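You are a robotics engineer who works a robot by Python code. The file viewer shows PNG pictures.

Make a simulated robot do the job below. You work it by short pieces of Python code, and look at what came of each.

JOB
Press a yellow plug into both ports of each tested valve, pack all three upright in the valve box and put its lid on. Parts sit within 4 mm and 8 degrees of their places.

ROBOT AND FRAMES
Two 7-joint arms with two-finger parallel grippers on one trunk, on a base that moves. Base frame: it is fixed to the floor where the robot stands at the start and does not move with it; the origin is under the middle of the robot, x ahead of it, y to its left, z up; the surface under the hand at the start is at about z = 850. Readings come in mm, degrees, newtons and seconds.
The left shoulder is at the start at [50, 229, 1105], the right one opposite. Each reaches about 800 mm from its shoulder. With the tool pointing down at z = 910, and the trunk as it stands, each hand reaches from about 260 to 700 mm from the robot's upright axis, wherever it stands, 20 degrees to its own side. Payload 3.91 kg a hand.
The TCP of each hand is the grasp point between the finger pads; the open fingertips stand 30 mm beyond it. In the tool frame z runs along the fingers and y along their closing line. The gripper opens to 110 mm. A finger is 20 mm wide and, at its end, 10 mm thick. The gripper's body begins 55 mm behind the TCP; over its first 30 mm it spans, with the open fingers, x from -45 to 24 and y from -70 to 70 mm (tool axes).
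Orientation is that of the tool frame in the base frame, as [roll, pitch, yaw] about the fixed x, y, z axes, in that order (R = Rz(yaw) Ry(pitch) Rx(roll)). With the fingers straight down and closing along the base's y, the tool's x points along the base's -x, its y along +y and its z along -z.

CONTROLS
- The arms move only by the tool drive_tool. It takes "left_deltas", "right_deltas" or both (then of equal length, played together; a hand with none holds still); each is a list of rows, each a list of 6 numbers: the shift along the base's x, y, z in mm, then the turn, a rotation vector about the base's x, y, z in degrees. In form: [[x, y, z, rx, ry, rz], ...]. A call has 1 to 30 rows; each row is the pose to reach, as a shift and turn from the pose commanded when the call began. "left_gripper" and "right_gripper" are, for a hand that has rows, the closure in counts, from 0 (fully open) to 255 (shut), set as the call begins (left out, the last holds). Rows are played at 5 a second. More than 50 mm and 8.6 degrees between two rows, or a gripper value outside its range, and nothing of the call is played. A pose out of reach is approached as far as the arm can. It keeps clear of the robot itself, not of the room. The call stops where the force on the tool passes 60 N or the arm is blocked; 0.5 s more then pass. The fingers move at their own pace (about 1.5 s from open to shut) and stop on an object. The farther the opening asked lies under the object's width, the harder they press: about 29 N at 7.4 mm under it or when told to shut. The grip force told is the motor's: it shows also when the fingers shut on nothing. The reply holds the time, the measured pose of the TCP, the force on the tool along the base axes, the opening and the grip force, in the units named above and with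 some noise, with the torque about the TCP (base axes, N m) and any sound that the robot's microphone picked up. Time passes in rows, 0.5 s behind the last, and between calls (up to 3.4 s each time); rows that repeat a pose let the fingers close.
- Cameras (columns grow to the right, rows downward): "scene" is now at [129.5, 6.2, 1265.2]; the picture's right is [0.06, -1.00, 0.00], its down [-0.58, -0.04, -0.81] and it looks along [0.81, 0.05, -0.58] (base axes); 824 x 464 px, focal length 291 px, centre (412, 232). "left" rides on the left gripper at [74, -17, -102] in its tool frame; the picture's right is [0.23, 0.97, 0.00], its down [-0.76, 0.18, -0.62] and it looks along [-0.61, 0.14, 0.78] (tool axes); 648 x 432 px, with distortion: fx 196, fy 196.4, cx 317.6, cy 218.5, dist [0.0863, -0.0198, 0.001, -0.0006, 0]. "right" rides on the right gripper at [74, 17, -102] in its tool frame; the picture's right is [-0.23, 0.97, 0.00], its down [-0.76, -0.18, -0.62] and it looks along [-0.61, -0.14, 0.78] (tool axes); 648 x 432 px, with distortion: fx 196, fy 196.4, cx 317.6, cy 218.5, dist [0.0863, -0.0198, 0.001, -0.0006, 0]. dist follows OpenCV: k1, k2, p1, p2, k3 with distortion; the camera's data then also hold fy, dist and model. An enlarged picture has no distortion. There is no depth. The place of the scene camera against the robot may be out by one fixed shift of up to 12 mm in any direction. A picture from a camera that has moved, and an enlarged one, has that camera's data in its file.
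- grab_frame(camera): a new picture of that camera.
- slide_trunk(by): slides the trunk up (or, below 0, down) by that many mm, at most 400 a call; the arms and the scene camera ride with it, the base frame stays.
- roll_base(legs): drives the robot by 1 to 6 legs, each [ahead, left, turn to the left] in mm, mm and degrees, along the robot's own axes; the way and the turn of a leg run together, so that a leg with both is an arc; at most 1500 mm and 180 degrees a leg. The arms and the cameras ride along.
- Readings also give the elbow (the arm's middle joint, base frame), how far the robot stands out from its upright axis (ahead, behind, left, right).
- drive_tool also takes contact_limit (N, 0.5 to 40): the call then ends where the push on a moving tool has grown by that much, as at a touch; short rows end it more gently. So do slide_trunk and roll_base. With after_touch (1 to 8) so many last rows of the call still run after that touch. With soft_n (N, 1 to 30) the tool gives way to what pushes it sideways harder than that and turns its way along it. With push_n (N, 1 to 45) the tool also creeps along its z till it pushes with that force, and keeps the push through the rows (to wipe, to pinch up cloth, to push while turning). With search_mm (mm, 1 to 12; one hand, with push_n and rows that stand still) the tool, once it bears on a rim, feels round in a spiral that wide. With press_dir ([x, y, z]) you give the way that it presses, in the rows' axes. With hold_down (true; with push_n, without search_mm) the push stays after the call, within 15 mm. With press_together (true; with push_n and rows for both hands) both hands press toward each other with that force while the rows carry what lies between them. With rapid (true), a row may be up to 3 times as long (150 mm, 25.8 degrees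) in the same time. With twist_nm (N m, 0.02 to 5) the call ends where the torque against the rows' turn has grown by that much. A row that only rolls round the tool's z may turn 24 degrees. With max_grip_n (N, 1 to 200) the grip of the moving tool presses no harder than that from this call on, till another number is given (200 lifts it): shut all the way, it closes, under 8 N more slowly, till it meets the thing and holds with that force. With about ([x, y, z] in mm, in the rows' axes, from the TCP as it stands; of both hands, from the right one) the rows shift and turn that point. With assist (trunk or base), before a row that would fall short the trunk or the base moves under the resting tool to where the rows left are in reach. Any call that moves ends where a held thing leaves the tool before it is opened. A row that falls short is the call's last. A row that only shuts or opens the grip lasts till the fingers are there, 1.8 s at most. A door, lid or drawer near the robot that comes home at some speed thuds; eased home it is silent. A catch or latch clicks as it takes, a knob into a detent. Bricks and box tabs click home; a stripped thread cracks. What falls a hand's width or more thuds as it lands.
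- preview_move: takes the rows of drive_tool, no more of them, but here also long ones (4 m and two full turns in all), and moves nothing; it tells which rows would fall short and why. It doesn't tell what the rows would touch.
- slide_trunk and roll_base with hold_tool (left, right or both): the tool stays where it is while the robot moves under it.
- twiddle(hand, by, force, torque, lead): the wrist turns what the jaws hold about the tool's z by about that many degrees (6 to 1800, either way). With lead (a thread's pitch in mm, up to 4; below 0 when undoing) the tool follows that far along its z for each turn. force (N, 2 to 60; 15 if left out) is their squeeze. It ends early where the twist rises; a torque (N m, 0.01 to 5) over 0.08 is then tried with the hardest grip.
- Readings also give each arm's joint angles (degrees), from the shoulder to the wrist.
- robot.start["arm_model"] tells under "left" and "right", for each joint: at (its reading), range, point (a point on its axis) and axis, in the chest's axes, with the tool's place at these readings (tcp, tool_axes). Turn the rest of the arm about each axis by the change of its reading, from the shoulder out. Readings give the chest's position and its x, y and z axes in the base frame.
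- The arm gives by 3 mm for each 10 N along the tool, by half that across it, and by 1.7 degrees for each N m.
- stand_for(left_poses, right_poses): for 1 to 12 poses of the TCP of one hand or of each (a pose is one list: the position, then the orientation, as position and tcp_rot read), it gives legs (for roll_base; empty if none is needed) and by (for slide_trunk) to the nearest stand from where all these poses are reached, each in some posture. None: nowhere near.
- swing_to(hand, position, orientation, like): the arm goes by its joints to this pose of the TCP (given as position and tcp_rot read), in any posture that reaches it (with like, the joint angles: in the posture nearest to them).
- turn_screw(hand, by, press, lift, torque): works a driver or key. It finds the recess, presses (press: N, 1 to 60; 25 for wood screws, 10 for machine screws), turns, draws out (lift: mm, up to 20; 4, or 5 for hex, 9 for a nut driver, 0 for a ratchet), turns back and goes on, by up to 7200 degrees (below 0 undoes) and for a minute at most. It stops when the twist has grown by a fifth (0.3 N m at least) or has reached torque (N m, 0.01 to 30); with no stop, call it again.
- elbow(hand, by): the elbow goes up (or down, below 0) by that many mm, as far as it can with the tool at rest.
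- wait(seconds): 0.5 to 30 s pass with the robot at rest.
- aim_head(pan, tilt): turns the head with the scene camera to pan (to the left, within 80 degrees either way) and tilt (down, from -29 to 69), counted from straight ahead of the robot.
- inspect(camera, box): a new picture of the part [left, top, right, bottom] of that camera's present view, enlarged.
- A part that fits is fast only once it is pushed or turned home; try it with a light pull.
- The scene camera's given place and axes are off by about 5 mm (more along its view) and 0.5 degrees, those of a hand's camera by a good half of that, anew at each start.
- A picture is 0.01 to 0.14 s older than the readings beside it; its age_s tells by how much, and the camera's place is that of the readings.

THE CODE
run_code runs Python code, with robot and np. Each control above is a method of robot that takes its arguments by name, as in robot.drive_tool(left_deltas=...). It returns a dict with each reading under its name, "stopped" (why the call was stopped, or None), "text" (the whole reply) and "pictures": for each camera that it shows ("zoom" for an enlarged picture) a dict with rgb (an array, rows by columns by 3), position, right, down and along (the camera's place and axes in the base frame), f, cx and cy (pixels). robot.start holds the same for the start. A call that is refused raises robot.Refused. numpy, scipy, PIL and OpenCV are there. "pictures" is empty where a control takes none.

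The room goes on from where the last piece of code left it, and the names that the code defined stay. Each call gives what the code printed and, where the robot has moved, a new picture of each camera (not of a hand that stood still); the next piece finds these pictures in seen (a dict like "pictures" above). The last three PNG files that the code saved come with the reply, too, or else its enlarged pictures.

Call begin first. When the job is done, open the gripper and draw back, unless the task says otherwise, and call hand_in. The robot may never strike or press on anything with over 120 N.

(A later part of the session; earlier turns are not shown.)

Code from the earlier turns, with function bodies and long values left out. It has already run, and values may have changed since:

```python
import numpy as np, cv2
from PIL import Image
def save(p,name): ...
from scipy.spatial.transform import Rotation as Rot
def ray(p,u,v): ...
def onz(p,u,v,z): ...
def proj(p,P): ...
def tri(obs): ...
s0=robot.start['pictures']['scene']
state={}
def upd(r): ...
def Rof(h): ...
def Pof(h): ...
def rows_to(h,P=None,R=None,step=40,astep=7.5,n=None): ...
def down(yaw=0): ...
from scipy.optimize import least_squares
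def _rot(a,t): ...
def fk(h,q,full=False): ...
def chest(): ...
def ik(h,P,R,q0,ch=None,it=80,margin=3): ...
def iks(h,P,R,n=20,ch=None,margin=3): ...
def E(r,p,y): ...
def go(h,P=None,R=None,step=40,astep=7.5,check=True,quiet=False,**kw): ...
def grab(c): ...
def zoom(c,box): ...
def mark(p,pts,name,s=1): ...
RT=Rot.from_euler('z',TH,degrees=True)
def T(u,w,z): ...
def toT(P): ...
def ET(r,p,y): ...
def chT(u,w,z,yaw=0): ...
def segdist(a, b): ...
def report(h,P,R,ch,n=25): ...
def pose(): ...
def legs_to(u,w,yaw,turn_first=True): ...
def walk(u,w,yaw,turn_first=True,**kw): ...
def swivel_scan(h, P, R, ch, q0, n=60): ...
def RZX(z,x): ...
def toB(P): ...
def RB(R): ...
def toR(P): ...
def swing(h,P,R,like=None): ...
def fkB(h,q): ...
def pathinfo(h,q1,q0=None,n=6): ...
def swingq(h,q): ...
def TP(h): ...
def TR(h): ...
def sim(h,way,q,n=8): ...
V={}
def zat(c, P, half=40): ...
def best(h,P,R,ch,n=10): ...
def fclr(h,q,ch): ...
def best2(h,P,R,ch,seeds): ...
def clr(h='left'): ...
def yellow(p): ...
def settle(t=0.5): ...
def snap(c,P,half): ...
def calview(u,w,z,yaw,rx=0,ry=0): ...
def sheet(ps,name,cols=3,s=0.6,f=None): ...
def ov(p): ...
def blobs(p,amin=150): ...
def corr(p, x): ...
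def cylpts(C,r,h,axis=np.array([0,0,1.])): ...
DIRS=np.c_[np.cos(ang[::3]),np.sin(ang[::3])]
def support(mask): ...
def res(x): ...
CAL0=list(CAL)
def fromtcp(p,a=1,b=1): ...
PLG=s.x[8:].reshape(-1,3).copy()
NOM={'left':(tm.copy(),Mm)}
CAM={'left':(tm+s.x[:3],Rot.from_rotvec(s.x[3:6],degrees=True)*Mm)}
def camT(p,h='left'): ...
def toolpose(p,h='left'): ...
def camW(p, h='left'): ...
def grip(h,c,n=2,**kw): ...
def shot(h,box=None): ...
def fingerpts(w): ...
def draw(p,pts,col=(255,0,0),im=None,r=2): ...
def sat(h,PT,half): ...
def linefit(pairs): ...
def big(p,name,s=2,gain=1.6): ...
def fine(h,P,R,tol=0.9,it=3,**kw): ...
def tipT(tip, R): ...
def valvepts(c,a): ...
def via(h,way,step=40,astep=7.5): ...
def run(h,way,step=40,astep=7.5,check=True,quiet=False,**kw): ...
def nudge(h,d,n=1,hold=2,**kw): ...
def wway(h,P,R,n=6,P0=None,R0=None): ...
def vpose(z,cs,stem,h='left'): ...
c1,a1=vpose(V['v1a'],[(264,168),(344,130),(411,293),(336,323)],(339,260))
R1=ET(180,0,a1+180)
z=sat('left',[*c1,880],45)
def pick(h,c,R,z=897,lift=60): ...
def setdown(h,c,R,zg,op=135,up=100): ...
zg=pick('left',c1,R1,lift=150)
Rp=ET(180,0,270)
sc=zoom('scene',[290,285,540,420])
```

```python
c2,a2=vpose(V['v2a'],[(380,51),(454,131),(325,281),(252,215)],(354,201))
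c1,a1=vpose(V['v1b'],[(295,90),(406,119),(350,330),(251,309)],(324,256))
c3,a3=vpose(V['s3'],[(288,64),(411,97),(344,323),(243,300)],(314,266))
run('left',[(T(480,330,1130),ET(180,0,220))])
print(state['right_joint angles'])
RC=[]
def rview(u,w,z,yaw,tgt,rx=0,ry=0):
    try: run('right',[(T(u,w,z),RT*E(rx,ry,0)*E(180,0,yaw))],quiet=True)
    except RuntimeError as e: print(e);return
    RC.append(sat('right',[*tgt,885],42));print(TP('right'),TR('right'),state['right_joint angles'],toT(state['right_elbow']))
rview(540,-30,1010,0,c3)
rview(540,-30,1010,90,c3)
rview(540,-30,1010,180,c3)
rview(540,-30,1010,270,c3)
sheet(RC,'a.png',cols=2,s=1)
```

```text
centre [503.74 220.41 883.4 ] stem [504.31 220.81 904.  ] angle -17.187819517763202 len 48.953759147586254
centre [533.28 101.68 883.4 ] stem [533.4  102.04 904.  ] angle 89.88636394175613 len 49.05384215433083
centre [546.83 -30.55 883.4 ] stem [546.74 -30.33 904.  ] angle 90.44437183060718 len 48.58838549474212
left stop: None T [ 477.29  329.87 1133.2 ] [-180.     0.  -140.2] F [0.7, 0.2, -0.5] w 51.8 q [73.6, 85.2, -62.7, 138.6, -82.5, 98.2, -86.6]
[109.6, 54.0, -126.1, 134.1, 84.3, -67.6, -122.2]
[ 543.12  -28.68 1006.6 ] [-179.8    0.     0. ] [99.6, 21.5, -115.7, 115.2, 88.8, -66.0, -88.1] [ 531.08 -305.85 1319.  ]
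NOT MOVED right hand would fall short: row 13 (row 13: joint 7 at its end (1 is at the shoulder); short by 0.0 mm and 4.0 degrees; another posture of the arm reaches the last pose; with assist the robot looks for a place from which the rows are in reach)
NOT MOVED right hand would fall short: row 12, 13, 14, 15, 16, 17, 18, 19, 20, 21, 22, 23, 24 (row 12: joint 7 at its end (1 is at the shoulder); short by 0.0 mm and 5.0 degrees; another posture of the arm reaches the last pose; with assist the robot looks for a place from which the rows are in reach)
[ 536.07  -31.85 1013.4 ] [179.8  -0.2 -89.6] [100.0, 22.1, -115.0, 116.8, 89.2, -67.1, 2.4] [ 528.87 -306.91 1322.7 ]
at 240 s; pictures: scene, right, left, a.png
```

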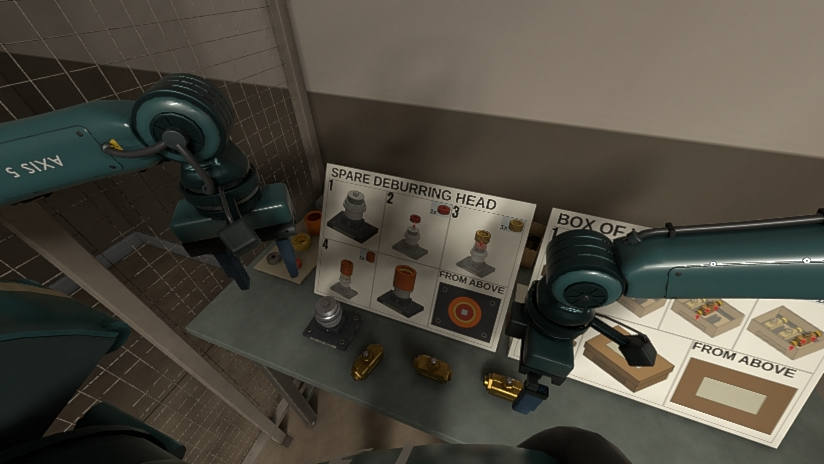

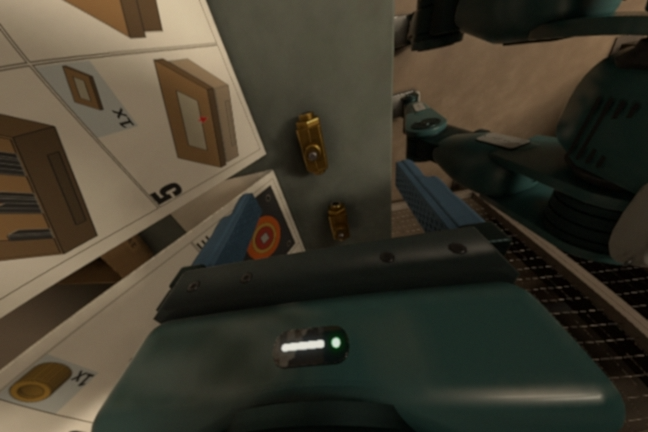

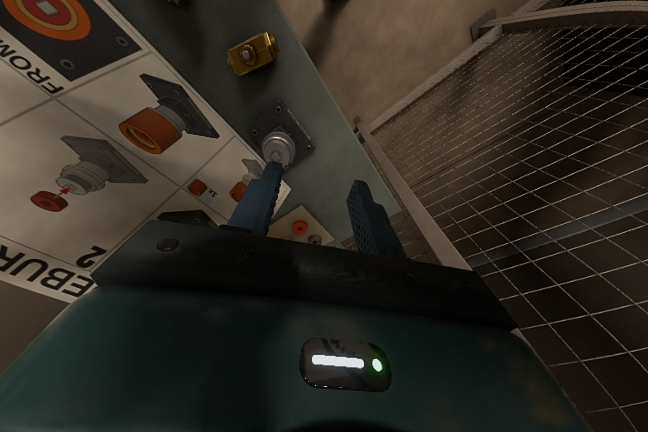

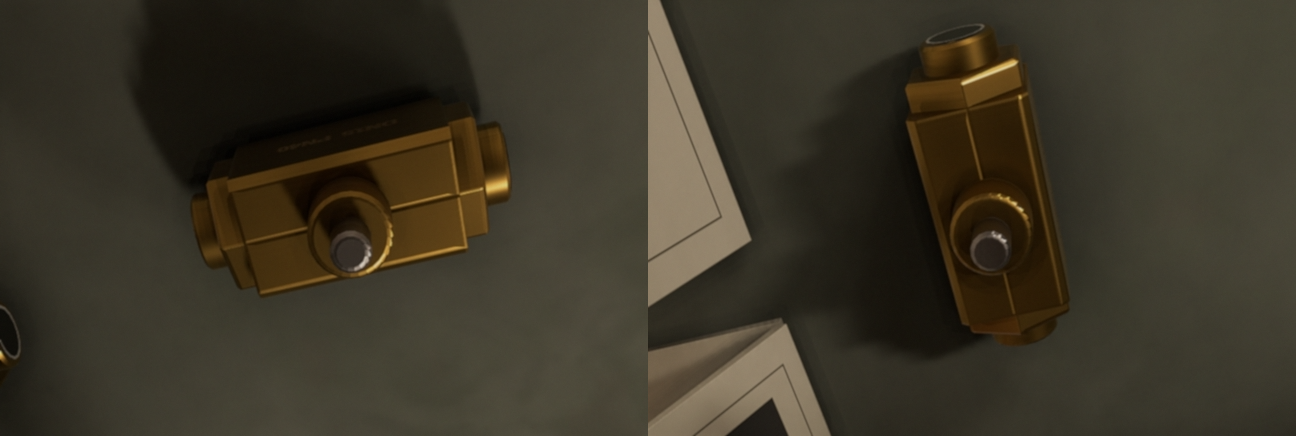

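```python
Mr=Rot.concatenate([Rot.from_matrix(p['R'].as_matrix().T@np.c_[p['right'],p['down'],p['along']]) for p in RC]).mean()
tr=np.array([73.6,17,-102.3]);NOM['right']=(tr,Mr);CAM['right']=(tr.copy(),Mr)
vpose(RC[0],[(232,190),(261,293),(465,247),(451,139)],(351,254),'right')
vpose(RC[1],[(266,122),(374,97),(413,305),(322,322)],(341,251),'right')
R3r=ET(180,0,270.3)
run('right',[(T(*c3,950),R3r)],right_gripper=135);print(fine('right',T(*c3,950),R3r))
z=shot('right',[240,110,400,230]);RC.append(z)
im=draw(camW(z,'right'),valvepts([*c3,883.4],a3));im=draw(camT(z,'right'),fingerpts(z['w']),(0,255,0),im);Image.fromarray(im).save('a.png')
```

```text
centre [544.42 -33.88 883.4 ] stem [544.28 -33.6  904.  ] angle -90.36504564696733 len 47.14583183453797
centre [542.67 -27.82 883.4 ] stem [543.17 -28.08 904.  ] angle 89.59217482214882 len 47.63430116063456
right stop: None T [548.33 -28.94 949.9 ] [180.    0.2 -90.2] F [-0.8, -1.0, 0.4] w 59.1 q [92.7, 18.7, -120.7, 109.5, 81.9, -60.8, 2.3]
[ 0.11 -0.19 -0.1 ]
at 242 s; pictures: scene, right, a.png
```

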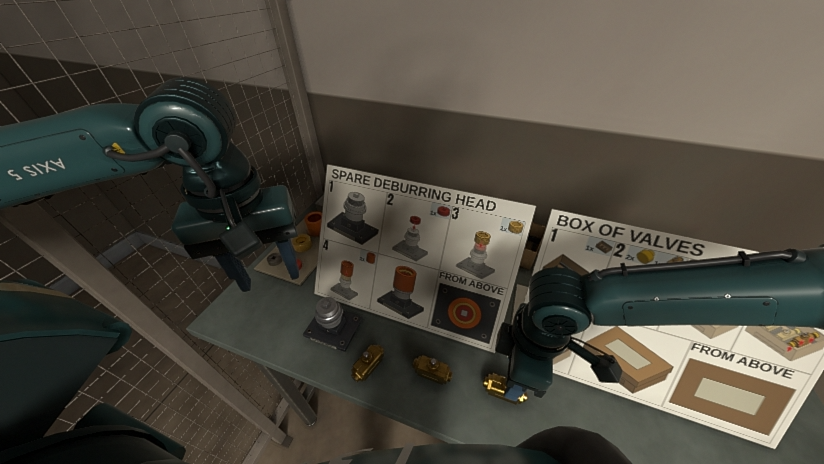

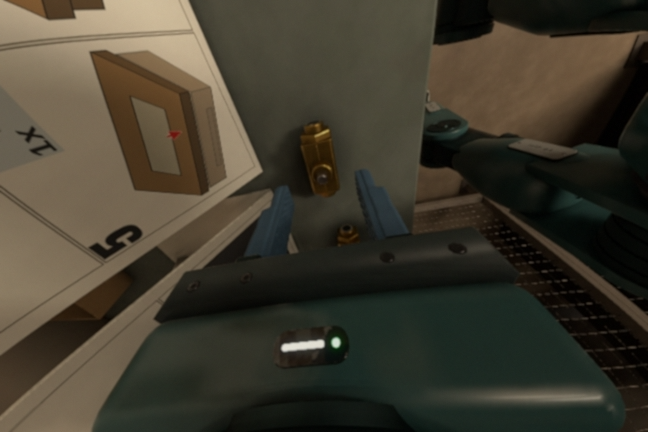

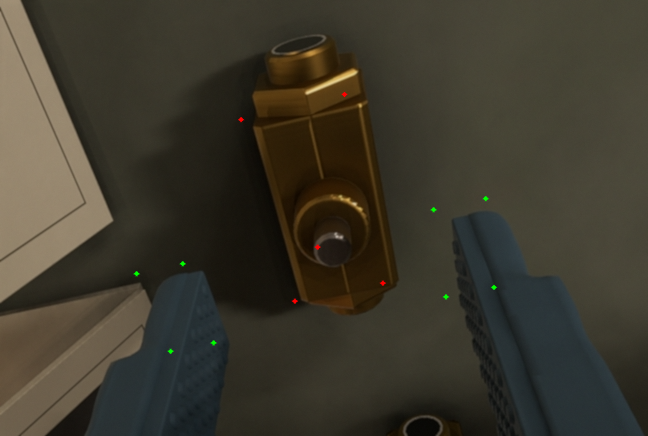

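```python
vp=valvepts([*c3,883.4],a3)  # order: (+,+),(+,-),(-,+),(-,-),stem
obsR=[(RC[0],[(232,190),(261,293),(465,247),(451,139),(351,254)]),(RC[1],[(266,122),(374,97),(413,305),(322,322),(341,251)]),(RC[2],[(261,127),(361,103),(393,286),(309,302),(332,249)])]
def resR(x):
    CAM['right']=(tr+x[:3],Rot.from_rotvec(x[3:6],degrees=True)*Mr);out=[]
    for p,uvs in obsR:
        w=camW(p,'right');pr_=proj(w,vp)
        for uv in uvs:
            j=np.argmin(np.linalg.norm(pr_-uv,axis=1));out+=list((pr_[j]-uv)/4.5)
    p=RC[2];w=camT(p,'right');hw=p['w']/2+1
    for P,uv in(([10,-hw,30],(202,272)),([10,hw,30],(452,221)),([-10,-hw,30],(228,347))): out+=list((proj(w,P)-uv)/4.5)
    return np.r_[out,x[:3]/6,x[3:]/0.6]
sr=least_squares(resR,np.zeros(6));print(sr.x,resR(sr.x).std())
zg=pick('right',c3,R3r,z=885.5,lift=120)
z=shot('right',[240,110,400,230]);save(z,'a.png');V['held']=z
```

```text
[ 5.71 -2.27 -4.6   0.34 -0.32 -0.29] 0.462859515722772
right stop: None T [545.19 -31.67 886.8 ] [-179.9   -0.1  -89.8] F [0.6, -0.1, -0.1] w 51.2 q [84.9, 16.5, -124.2, 103.7, 74.7, -57.2, 2.9]
gripped 27.8 28.5 [545.6  -31.67 886.7 ] [0.3, -0.1, 0.4]
lifted 27.8 [0.0, -0.5, -4.1]
at 250 s; pictures: scene, right, a.png
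```

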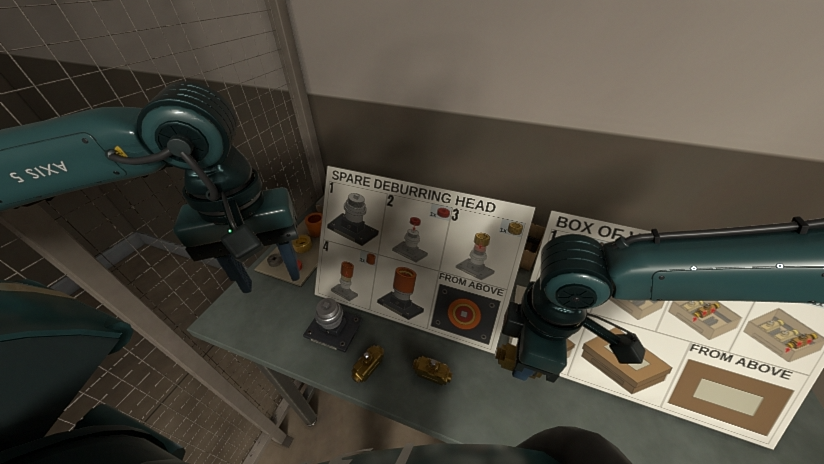

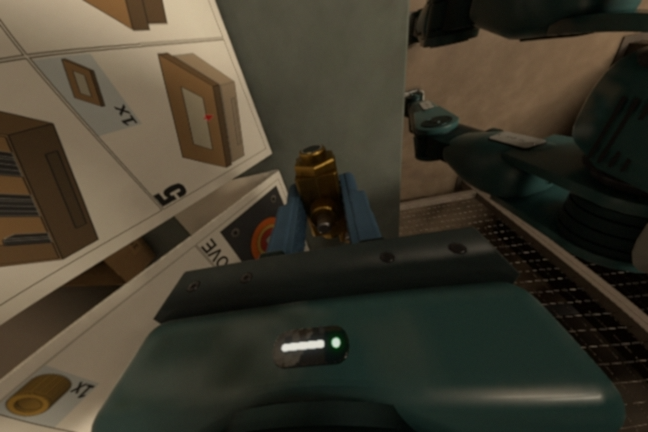

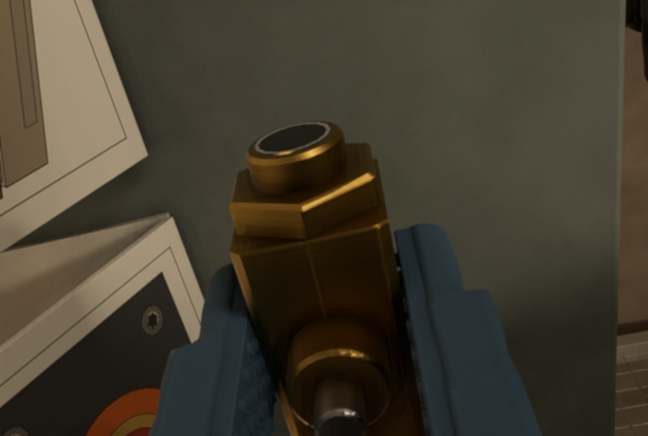

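```python
run('right',[(toB([300,-90,1110]),RB(E(180,0,-30)))])
walk(345,20,0)
print(state['stands out'])
```

```text
right stop: None T [ 490.47  -73.84 1110.4 ] [179.8   0.  -29.9] F [-0.3, -1.0, -4.3] w 27.8 q [111.4, 33.6, -106.6, 131.6, 100.8, -75.3, -56.3]
walk stop: stopped in leg 1: the robot was blocked (the scanner: something stands in the base's way); the commanded pose is now the measured one pose [332.96  19.49  -0.1 ] dt 5.9 chest [329.7, -57.7, 1282.2]
[382.0, 295.0, 600.0, 449.0]
at 258 s; pictures: scene, right, left
```

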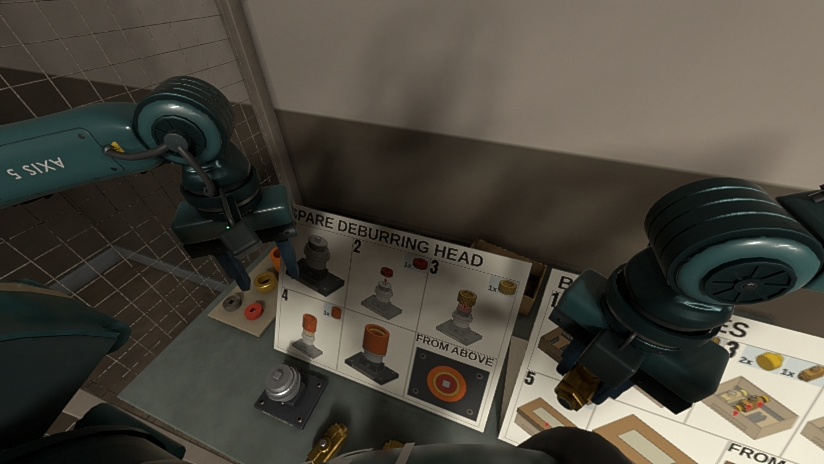

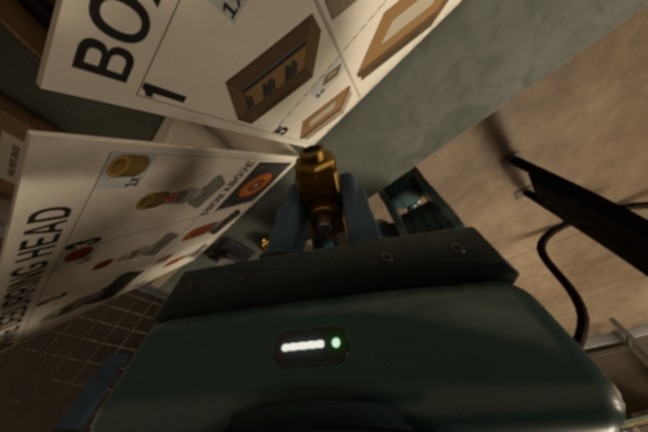

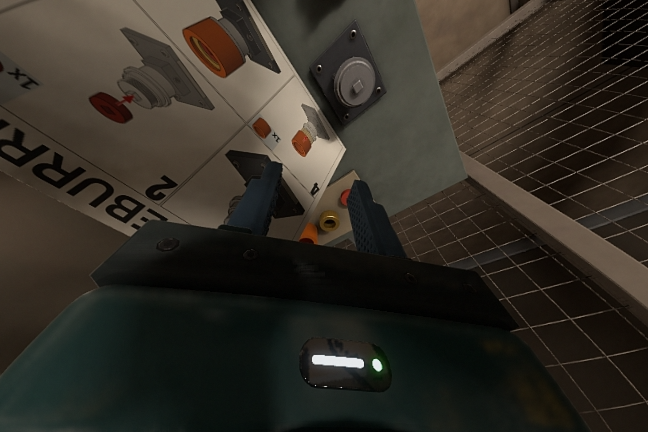

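```python
walk(120,0,0)
walk(120,0,-80)
qB=[-10,123,30,108,-54,94,-113]
pathinfo('left',qB,n=5)
swingq('left',qB)
Rh_up=lambda: RB(RZX([.6,.8,0],[0,0,1]))
Rh_dn=lambda: RB(RZX([.6,.8,0],[0,0,-1]))
run('right',wway('right',toB([390,190,1070]),Rh_up()))
print(toR(state['right_elbow']),state['stands out'])
robot.aim_head(pan=30,tilt=30)
```

```text
walk stop: None pose [115.75   2.07  -0.2 ] dt 2.1 chest [112.8, -24.8, 1282.0]
walk stop: None pose [120.51  -0.57 -79.7 ] dt 4.0 chest [118.2, -29.9, 1281.6]
  tcpR [ 287.15  309.58 1133.09] tcpT [ 476.45 -227.74 1133.09] elbowR [  96.53  537.52 1277.43] z [-0.  0. -1.]
  tcpR [ 290.    359.57 1157.13] tcpT [ 526.14 -221.61 1157.13] elbowR [  51.15  540.34 1300.6 ] z [-0.06  0.03 -1.  ]
  tcpR [ 297.53  397.55 1201.64] tcpT [ 564.86 -222.22 1201.64] elbowR [  30.75  532.51 1350.5 ] z [-0.05  0.02 -1.  ]
  tcpR [ 322.76  396.98 1256.77] tcpT [ 568.8  -247.15 1256.77] elbowR [  46.82  513.72 1408.55] z [-0.   -0.01 -1.  ]
  tcpR [ 364.56  343.09 1299.56] tcpT [ 523.26 -297.91 1299.56] elbowR [  98.94  484.91 1452.76] z [-0.   -0.01 -1.  ]
left swing stop: None P [437.0, -415.4, 1300.3] R [-179.4, 0.7, 122.0] q [-9.6, 123.6, 29.2, 107.4, -53.6, 93.6, -113.9] out [417.0, 295.0, 556.0, 450.0]
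right stop: None T [ 374.28 -348.69 1068.2 ] [165.7 -89.7 -12.3] F [0.7, 0.3, -4.5] w 27.8 q [86.8, -4.5, -128.7, 104.2, -32.4, -67.1, -50.5]
[ 353.64 -191.27 1248.9 ] [426.0, 295.0, 556.0, 295.0]
at 273 s; pictures: scene, right, left
```

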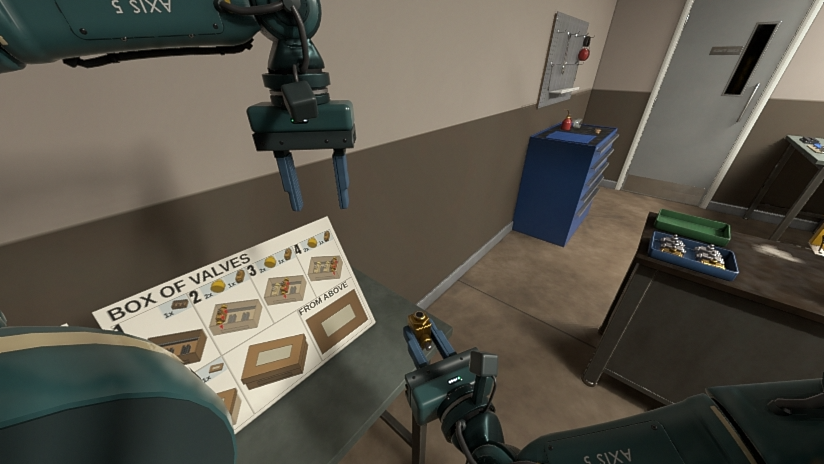

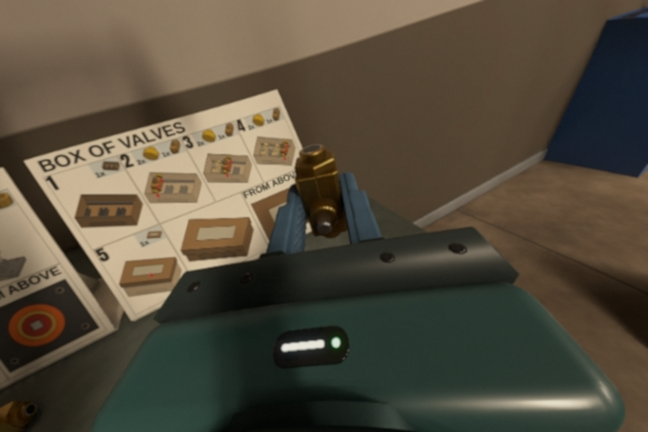

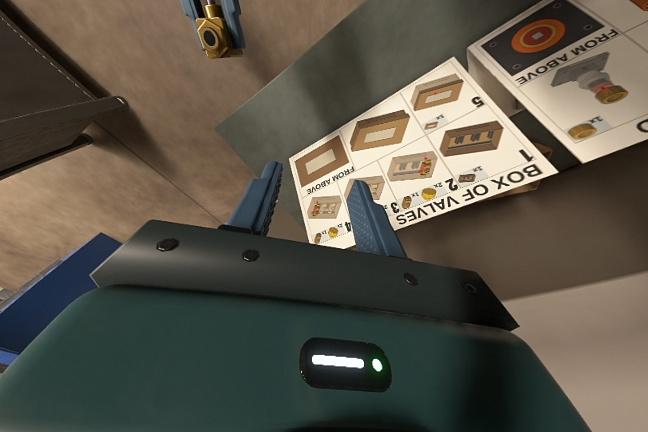

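```python
save(zoom('scene',[630,195,760,290]),'a.png')
walk(245,-10,-80)
run('right',[(toB([390,230,1040]),Rh_up())])
run('left',[(T(900,-165,1225),ET(180,0,180)),],left_gripper=180);print(clr())
run('left',[(T(925,-160,1000),ET(180,0,180))]);print(clr())
z=sat('left',[915,-150,875],80);V['pl5']=z
Image.fromarray(draw(camW(z),list(PLG+[0,0,4]))).save('b.png')
```

```text
walk stop: None pose [243.07 -11.96 -79.9 ] dt 3.2 chest [233.4, -69.6, 1280.0]
right stop: None T [ 537.26 -354.89 1040.3 ] [ -80.9  -89.7 -125.8] F [-0.6, -0.1, -4.9] w 27.8 q [76.4, -7.9, -124.2, 92.6, -36.1, -61.5, -54.3]
left stop: None T [ 904.66 -165.38 1225.5 ] [-179.9    0.   180. ] F [-0.6, -0.1, 0.8] w 32.9 q [35.4, 115.9, -36.1, 86.7, -69.2, 93.2, -118.1]
(275, array([ 745.38,   89.8 , 1393.39]))
left stop: None T [ 920.01 -161.61  995.2 ] [-179.9    0.1  180. ] F [0.2, 0.0, -0.2] w 32.9 q [33.3, 103.1, -65.7, 85.2, -74.5, 60.0, -119.5]
(154, array([ 773.64,   57.38, 1330.71]))
at 280 s; pictures: scene, right, left, a.png, b.png
```

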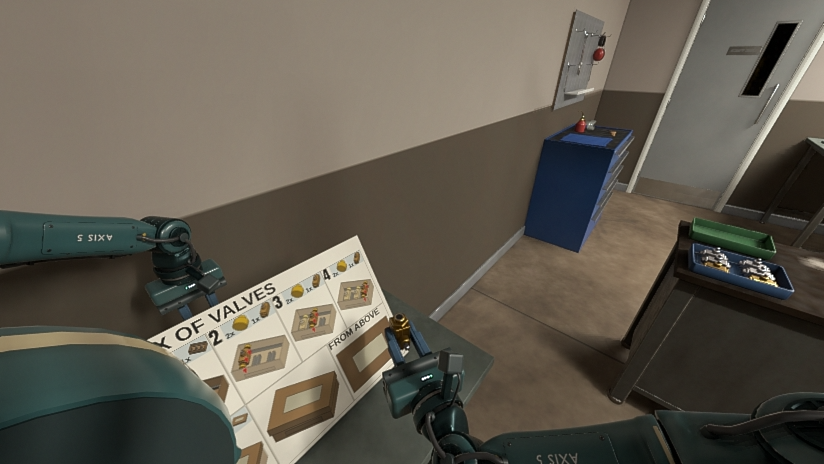

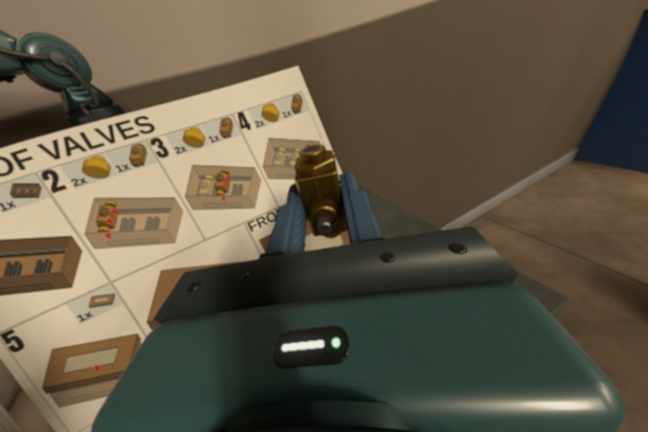

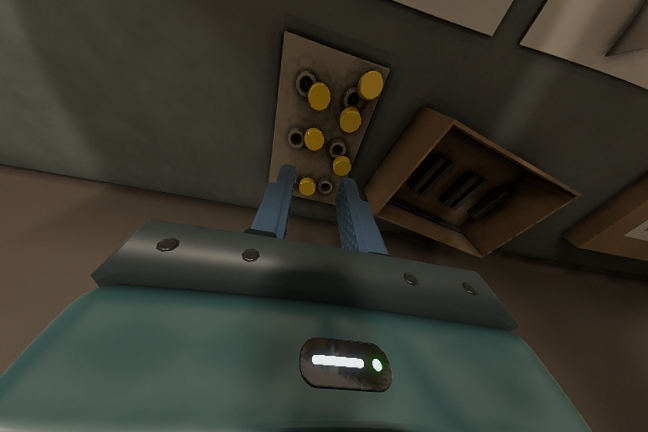

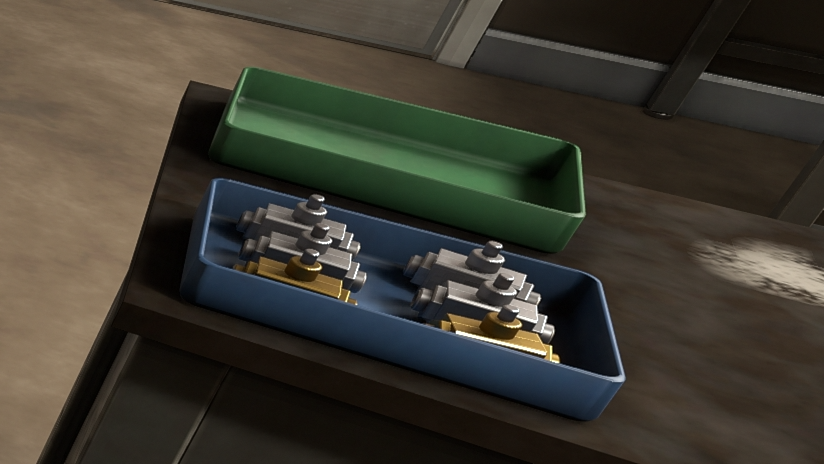

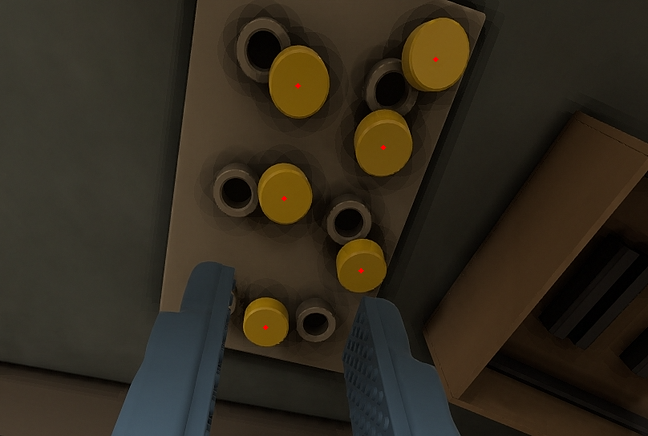

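```python
CW=[camW(p) for p in CAL0]+[camW(V['pl5'])]
RG0=np.array([[872,-183,870],[922,-184,870],[923,-136,870],[972,-186,870],[973,-138,870],[873,-135,870]],float)
def ortho(p,u0,u1,w0,w1,z,s=4):
    us=np.arange(u1,u0,-1/s);ws=np.arange(w1,w0,-1/s);U,W_=np.meshgrid(us,ws,indexing='ij')
    uv=proj(p,np.c_[U.ravel(),W_.ravel(),np.full(U.size,z)]).reshape(*U.shape,2).astype(np.float32)
    return cv2.remap(np.ascontiguousarray(p['rgb']),uv[...,0],uv[...,1],cv2.INTER_CUBIC)
# photo-consistency over height for each ring top
for k in range(5):
    c=RG0[k];best_=[]
    for zz in np.arange(864,877,1.0):
        ims=[]
        for p in CW:
            uv=proj(p,c)
            if not(40<uv[0]<600 and 40<uv[1]<390):continue
            o=ortho(p,c[0]-11,c[0]+11,c[1]-11,c[1]+11,zz).astype(float)[...,2];ims.append((o-o.mean())/o.std())
        best_.append((np.mean(ims,0).var(),zz))
    print(k,max(best_))
ims=[np.mean([ortho(p,840,1000,-215,-105,zz).astype(float) for p in [CW[i] for i in(0,3,7,9,10,11,12,13,14)]],0) for zz in(861,870,877.5)]
Image.fromarray(np.clip(np.hstack(ims)*1.8,0,255).astype(np.uint8)).save('a.png')
```

```text
0 (np.float64(0.7754943940244103), np.float64(870.0))
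1 (np.float64(0.8245966978556796), np.float64(870.0))
2 (np.float64(0.7621366388535609), np.float64(870.0))
3 (np.float64(0.7693441917228858), np.float64(870.0))
4 (np.float64(0.8125064098563498), np.float64(870.0))
at 280 s; pictures: a.png
```

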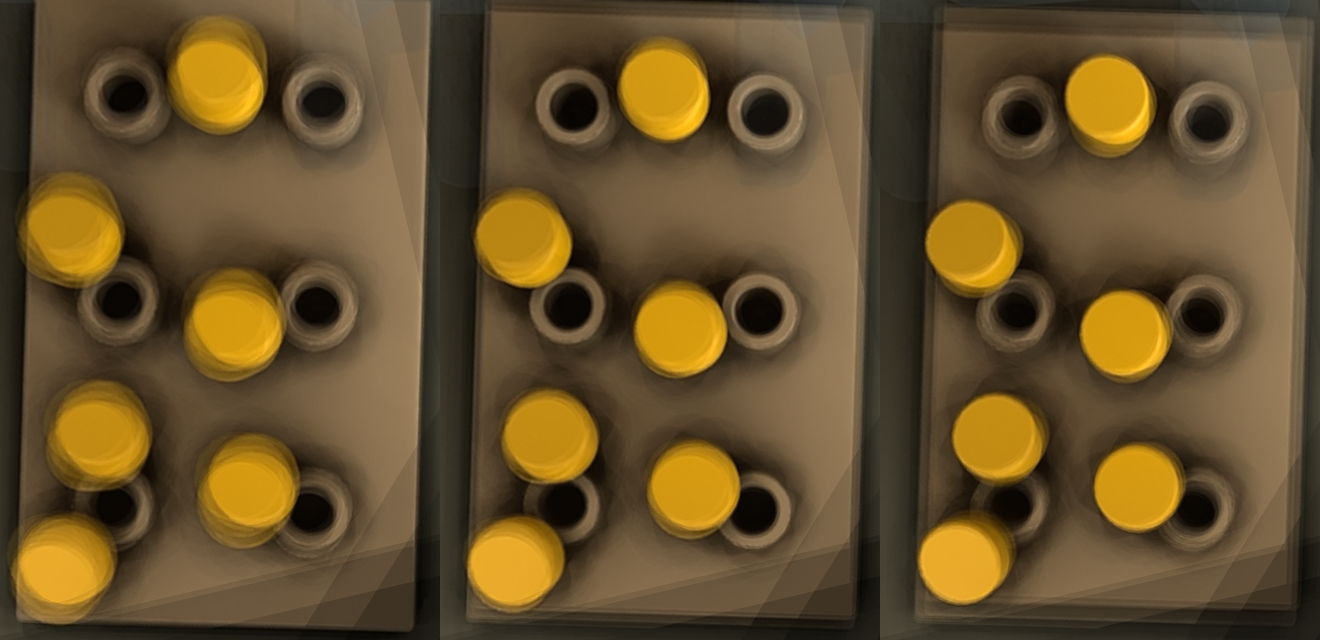

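```python
RG=np.array([[973.2,-139],[971.8,-186.5],[923.7,-136.8],[922.2,-185.2],[873.8,-135.8],[872.2,-183.2]])
def fclear(c,yaw,others,r,op=29):
    if len(others)==0:return 99
    Rz=E(0,0,yaw).as_matrix()[:2,:2];q=np.abs((np.array(others)-c)@Rz)
    dx=np.maximum(q[:,0]-10,0);dy=np.maximum(np.maximum(10.5-q[:,1],q[:,1]-op/2-10),0)
    return (np.hypot(dx,dy)-r).min()
left_plugs=[0,1,2,3,4,5]
for j in left_plugs:
    oth=[PLG[k,:2] for k in left_plugs if k!=j]
    print(j,PLG[j],[(y,round(fclear(PLG[j,:2],y,oth,10.5)),round(fclear(PLG[j,:2],y,RG,9.3))) for y in range(135,315,15)])
```

```text
0 [ 860.48 -125.16  873.45] [(135, 7, 2), (150, 10, 1), (165, 13, -3), (180, 10, -6), (195, 7, -9), (210, 2, -9), (225, -4, -9), (240, -4, -9), (255, -3, -9), (270, -5, -9), (285, -4, -6), (300, 2, -2)]
1 [ 878.48 -169.26  875.11] [(135, 1, -9), (150, 2, -9), (165, 3, -9), (180, 1, -9), (195, 3, -9), (210, 8, -6), (225, 9, -3), (240, 4, 1), (255, 2, 0), (270, 4, -4), (285, 3, -7), (300, 2, -9)]
2 [ 890.84 -133.6   873.58] [(135, 1, -9), (150, 2, -6), (165, 3, -2), (180, 1, 2), (195, 3, 2), (210, 2, -2), (225, -4, -6), (240, -4, -9), (255, -3, -9), (270, -5, -9), (285, -4, -9), (300, 2, -9)]
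3 [ 917.21 -165.64  873.92] [(135, 5, -3), (150, 10, -6), (165, 8, -9), (180, 8, -9), (195, 5, -9), (210, 6, -9), (225, 6, -9), (240, 4, -5), (255, 2, -2), (270, 4, 2), (285, 3, 5), (300, 2, 1)]
4 [ 939.43 -127.    873.36] [(135, 8, -9), (150, 10, -9), (165, 8, -7), (180, 8, -4), (195, 12, 0), (210, 14, 4), (225, 15, 0), (240, 14, -3), (255, 12, -6), (270, 14, -9), (285, 12, -9), (300, 8, -9)]
5 [ 976.02 -161.52  873.  ] [(135, 24, -5), (150, 28, -9), (165, 24, -9), (180, 18, -9), (195, 14, -9), (210, 14, -9), (225, 15, -5), (240, 14, -1), (255, 14, 2), (270, 17, 5), (285, 22, 4), (300, 22, 0)]
at 280 s; pictures: none, as the robot has not moved
```

```python
def fitplug(z,guess,fixz=True,show=None):
    ct=camT(z);uv=proj(ct,guess);bs=blobs(z,300)
    b=min(bs,key=lambda b:np.hypot(b[0]-uv[0],b[1]-uv[1]));S=support(b[3])
    axis=(z['R'].inv().apply([0,0,1.]))
    def f(x):
        C=np.array([x[0],x[1],guess[2] if fixz else x[2]]);return (proj(ct,cylpts(C,10.55,7.8,axis))@DIRS.T).max(0)-S
    s_=least_squares(f,np.array(guess,float),loss='soft_l1',f_scale=1.5);C=s_.x.copy()
    if fixz:C[2]=guess[2]
    if show: Image.fromarray(draw(ct,cylpts(C,10.55,7.8,axis),r=1)).save(show)
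    return C,float(f(s_.x).std())
def plugoff(j,show=None):
    z=shot('left',[255,105,385,205]);P,R=toolpose(z);g=R.inv().apply(T(*PLG[j])-P)
    C,e=fitplug(z,g,True,show);C2,e2=fitplug(z,g,False)
    print('expected',g,'seen',C,'%.1f'%e,'free',C2,'%.1f'%e2,'world',toT(P+R.apply(C)));return C,R,z
def hover(j,yaw):
    R=ET(180,0,yaw);c=PLG[j]
    run('left',[(T(c[0],c[1],975),R),(T(c[0],c[1],925),R)],step=25,left_gripper=184);print(clr(),fine('left',T(c[0],c[1],925),R,it=1))
hover(4,210)
C,R,z=plugoff(4,'a.png')
```

```text
left stop: None T [ 942.01 -125.01  926.9 ] [ 179.7   -0.3 -150.1] F [0.0, 0.3, -0.5] w 30.3 q [28.5, 98.1, -73.8, 76.1, -67.2, 49.7, -99.7]
(134, array([ 780.03,   43.12, 1306.58])) [-2.09 -0.8  -0.7 ]
expected [-1.71 -1.22 51.09] seen [-0.93 -0.14 51.09] 0.8 free [-0.43 -0.24 50.  ] 0.8 world [ 938.21 -126.45  873.36]
at 283 s; pictures: scene, left, a.png
```

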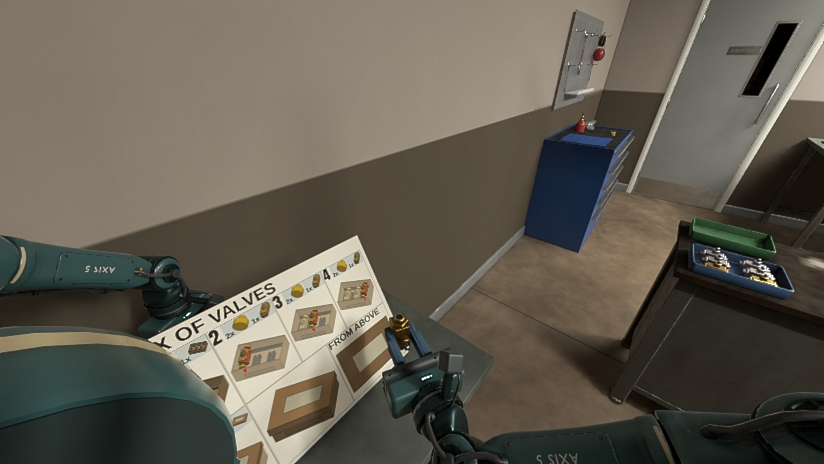

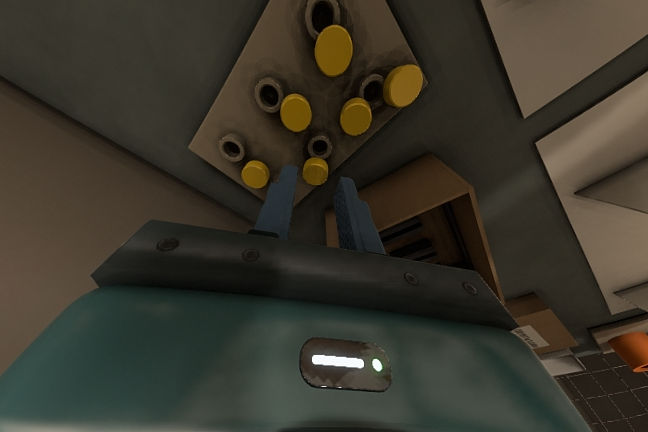

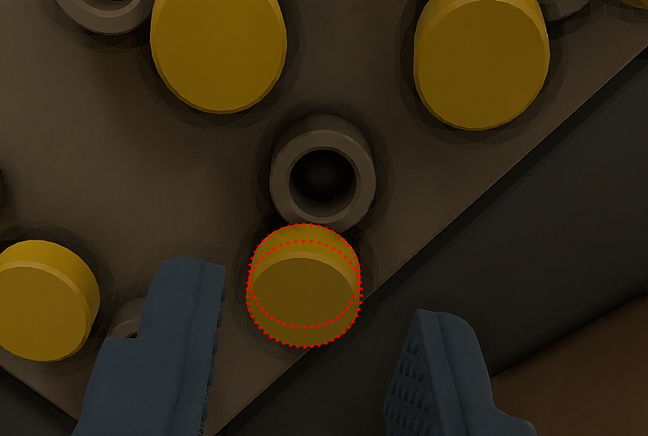

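```python
YC=0.4
def rel(h,d,step=4,hold=1,**kw):
    n=max(1,int(np.ceil(np.linalg.norm(d)/step)));r=nudge(h,d,n,hold,**kw);return r
r=rel('left',R.apply([C[0],C[1]-YC,C[2]-0.5-27.5]),contact_limit=4);print(r['stopped'],TP('left'),state['left_wrist_force'],clr())
C,R,z=plugoff(4,'a.png')
```

```text
None [ 939.21 -127.86  902.2 ] [0.2, 0.1, -0.5] (122, array([ 782.18,   35.98, 1293.  ]))
expected [-0.95 -0.43 28.77] seen [-1.23  0.08 28.77] 0.9 free [-1.02  0.04 28.37] 0.9 world [ 939.42 -126.42  873.36]
at 285 s; pictures: scene, left, a.png
```

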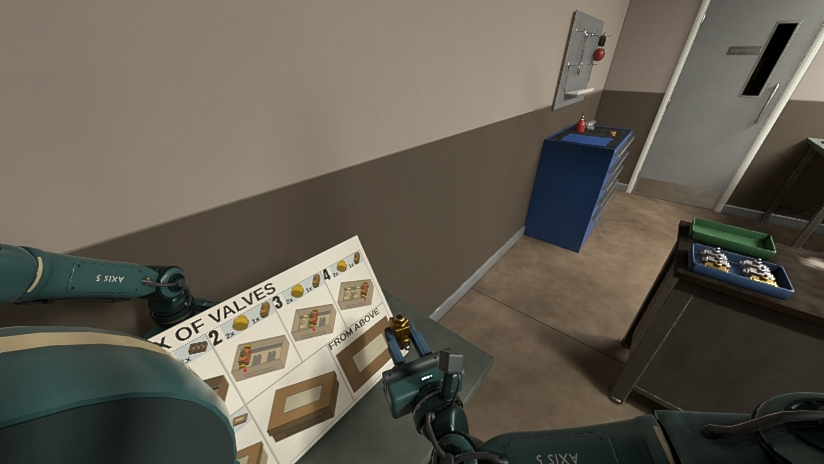

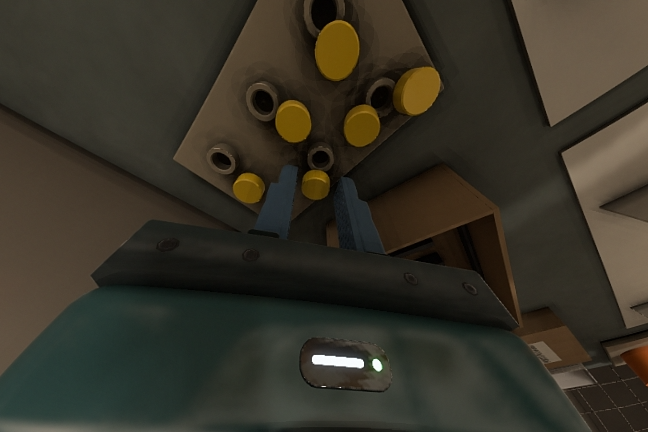

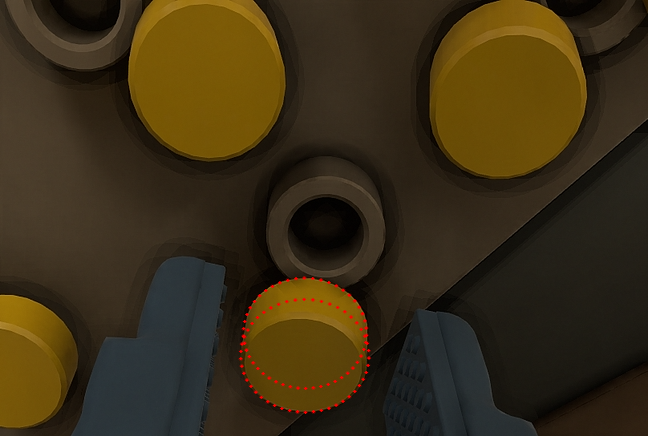

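```python
r=rel('left',R.apply([C[0],0,3.0]),step=1.5,contact_limit=4);print(r['stopped'],TP('left'))
grip('left',255,n=8,max_grip_n=6);print(state['left_width'],state['left_grasp_force'])
grip('left',255,n=3,max_grip_n=200);print(state['left_width'],state['left_grasp_force'],state['left_wrist_force'])
rel('left',[0,0,40],step=8)
def heldplug(show=None):
    z=shot('left',[280,150,350,210]);ct=camT(z);g=np.array([0,YC,26.]);uv=proj(ct,g);bs=blobs(z,300)
    b=min(bs,key=lambda b:np.hypot(b[0]-uv[0],b[1]-uv[1]));S=support(b[3])
    ey=proj(ct,g+[0,1,0])-uv;ey/=np.linalg.norm(ey);use=np.abs(DIRS@ey)<0.8
    def f(x): return ((proj(ct,cylpts(np.array([x[0],YC,x[1]]),10.55,7.8))@DIRS.T).max(0)-S)[use]
    s_=least_squares(f,[0,26.],loss='soft_l1',f_scale=1.5);C=np.array([s_.x[0],YC,s_.x[1]])
    if show: Image.fromarray(draw(ct,cylpts(C,10.55,7.8),r=1)).save(show)
    print('held plug',C,'res %.1f'%f(s_.x).std(),'w',z['w']);return C
Cp=heldplug('a.png')
```

```text
None [ 940.4  -126.84  898.8 ]
20.3 6.4
19.6 27.6 [-0.7, -0.2, 0.8]
held plug [ 1.65  0.4  25.61] res 0.5 w 19.6
at 291 s; pictures: scene, left, a.png
```

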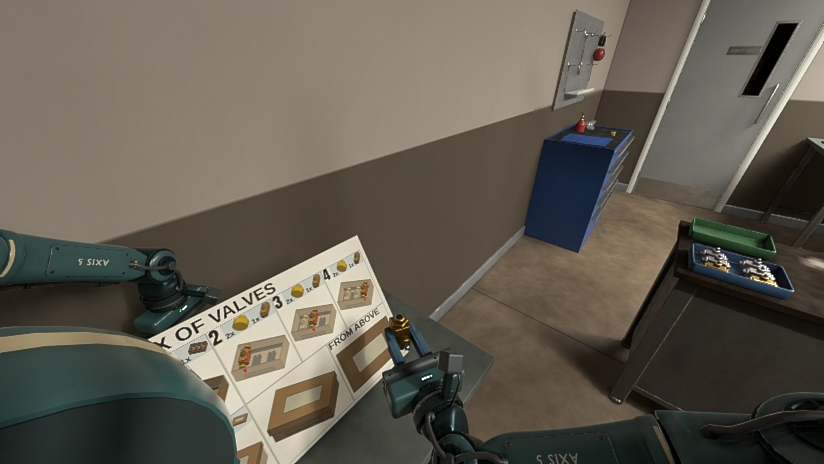

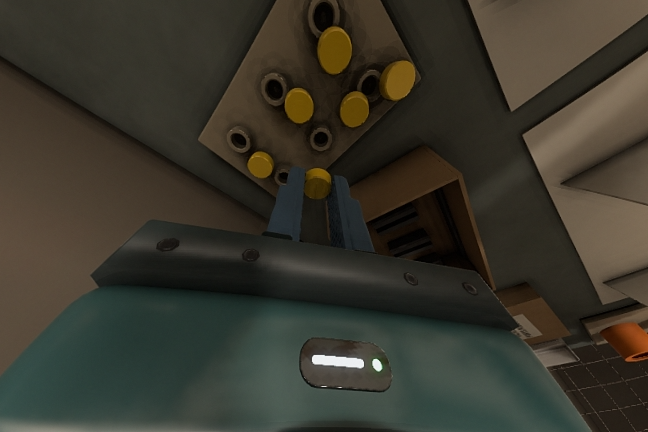

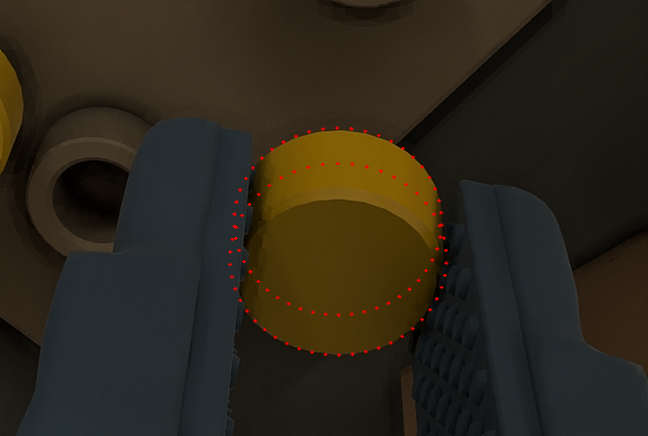

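```python
VAX=19.2   # valve axis, right-tool z
def port(sg):  # base frame port centre, sg=+1 camera side
    return Pof('right')+Rof('right').apply([sg*37.7,0,VAX])
Rl=ET(180,0,243)
pt=toT(port(1));print(pt)
run('left',[(T(925,-150,1000),ET(180,0,210)),(T(915,-160,1225),ET(180,0,225))],step=35)
run('left',[(T(pt[0],pt[1],1225),Rl),(T(pt[0],pt[1],pt[2]+40+35),Rl)],step=35);print(toT(state['left_elbow']))
zl=shot('left',[270,110,370,210]);save(zl,'a.png')
zr=sat('right',toT(port(1))+[0,0,20],40);save(zr,'b.png')
save(zat('scene',port(1)+[0,0,20],30),'c.png')
```

```text
[ 554.39 -363.82 1078.01]
left stop: None T [ 911.4  -160.95 1226.1 ] [ 179.9   -0.1 -134.7] F [0.1, -0.1, -0.3] w 19.6 q [31.4, 118.3, -36.3, 84.8, -65.8, 90.6, -75.9]
left stop: None T [ 558.54 -358.93 1151.3 ] [ 179.9    0.  -117.3] F [0.1, -0.4, -0.6] w 19.6 q [-35.6, 135.6, 33.2, 116.5, -60.9, 65.4, 9.2]
[ 709.36 -126.13 1458.2 ]
at 298 s; pictures: scene, left, a.png, b.png, c.png
```

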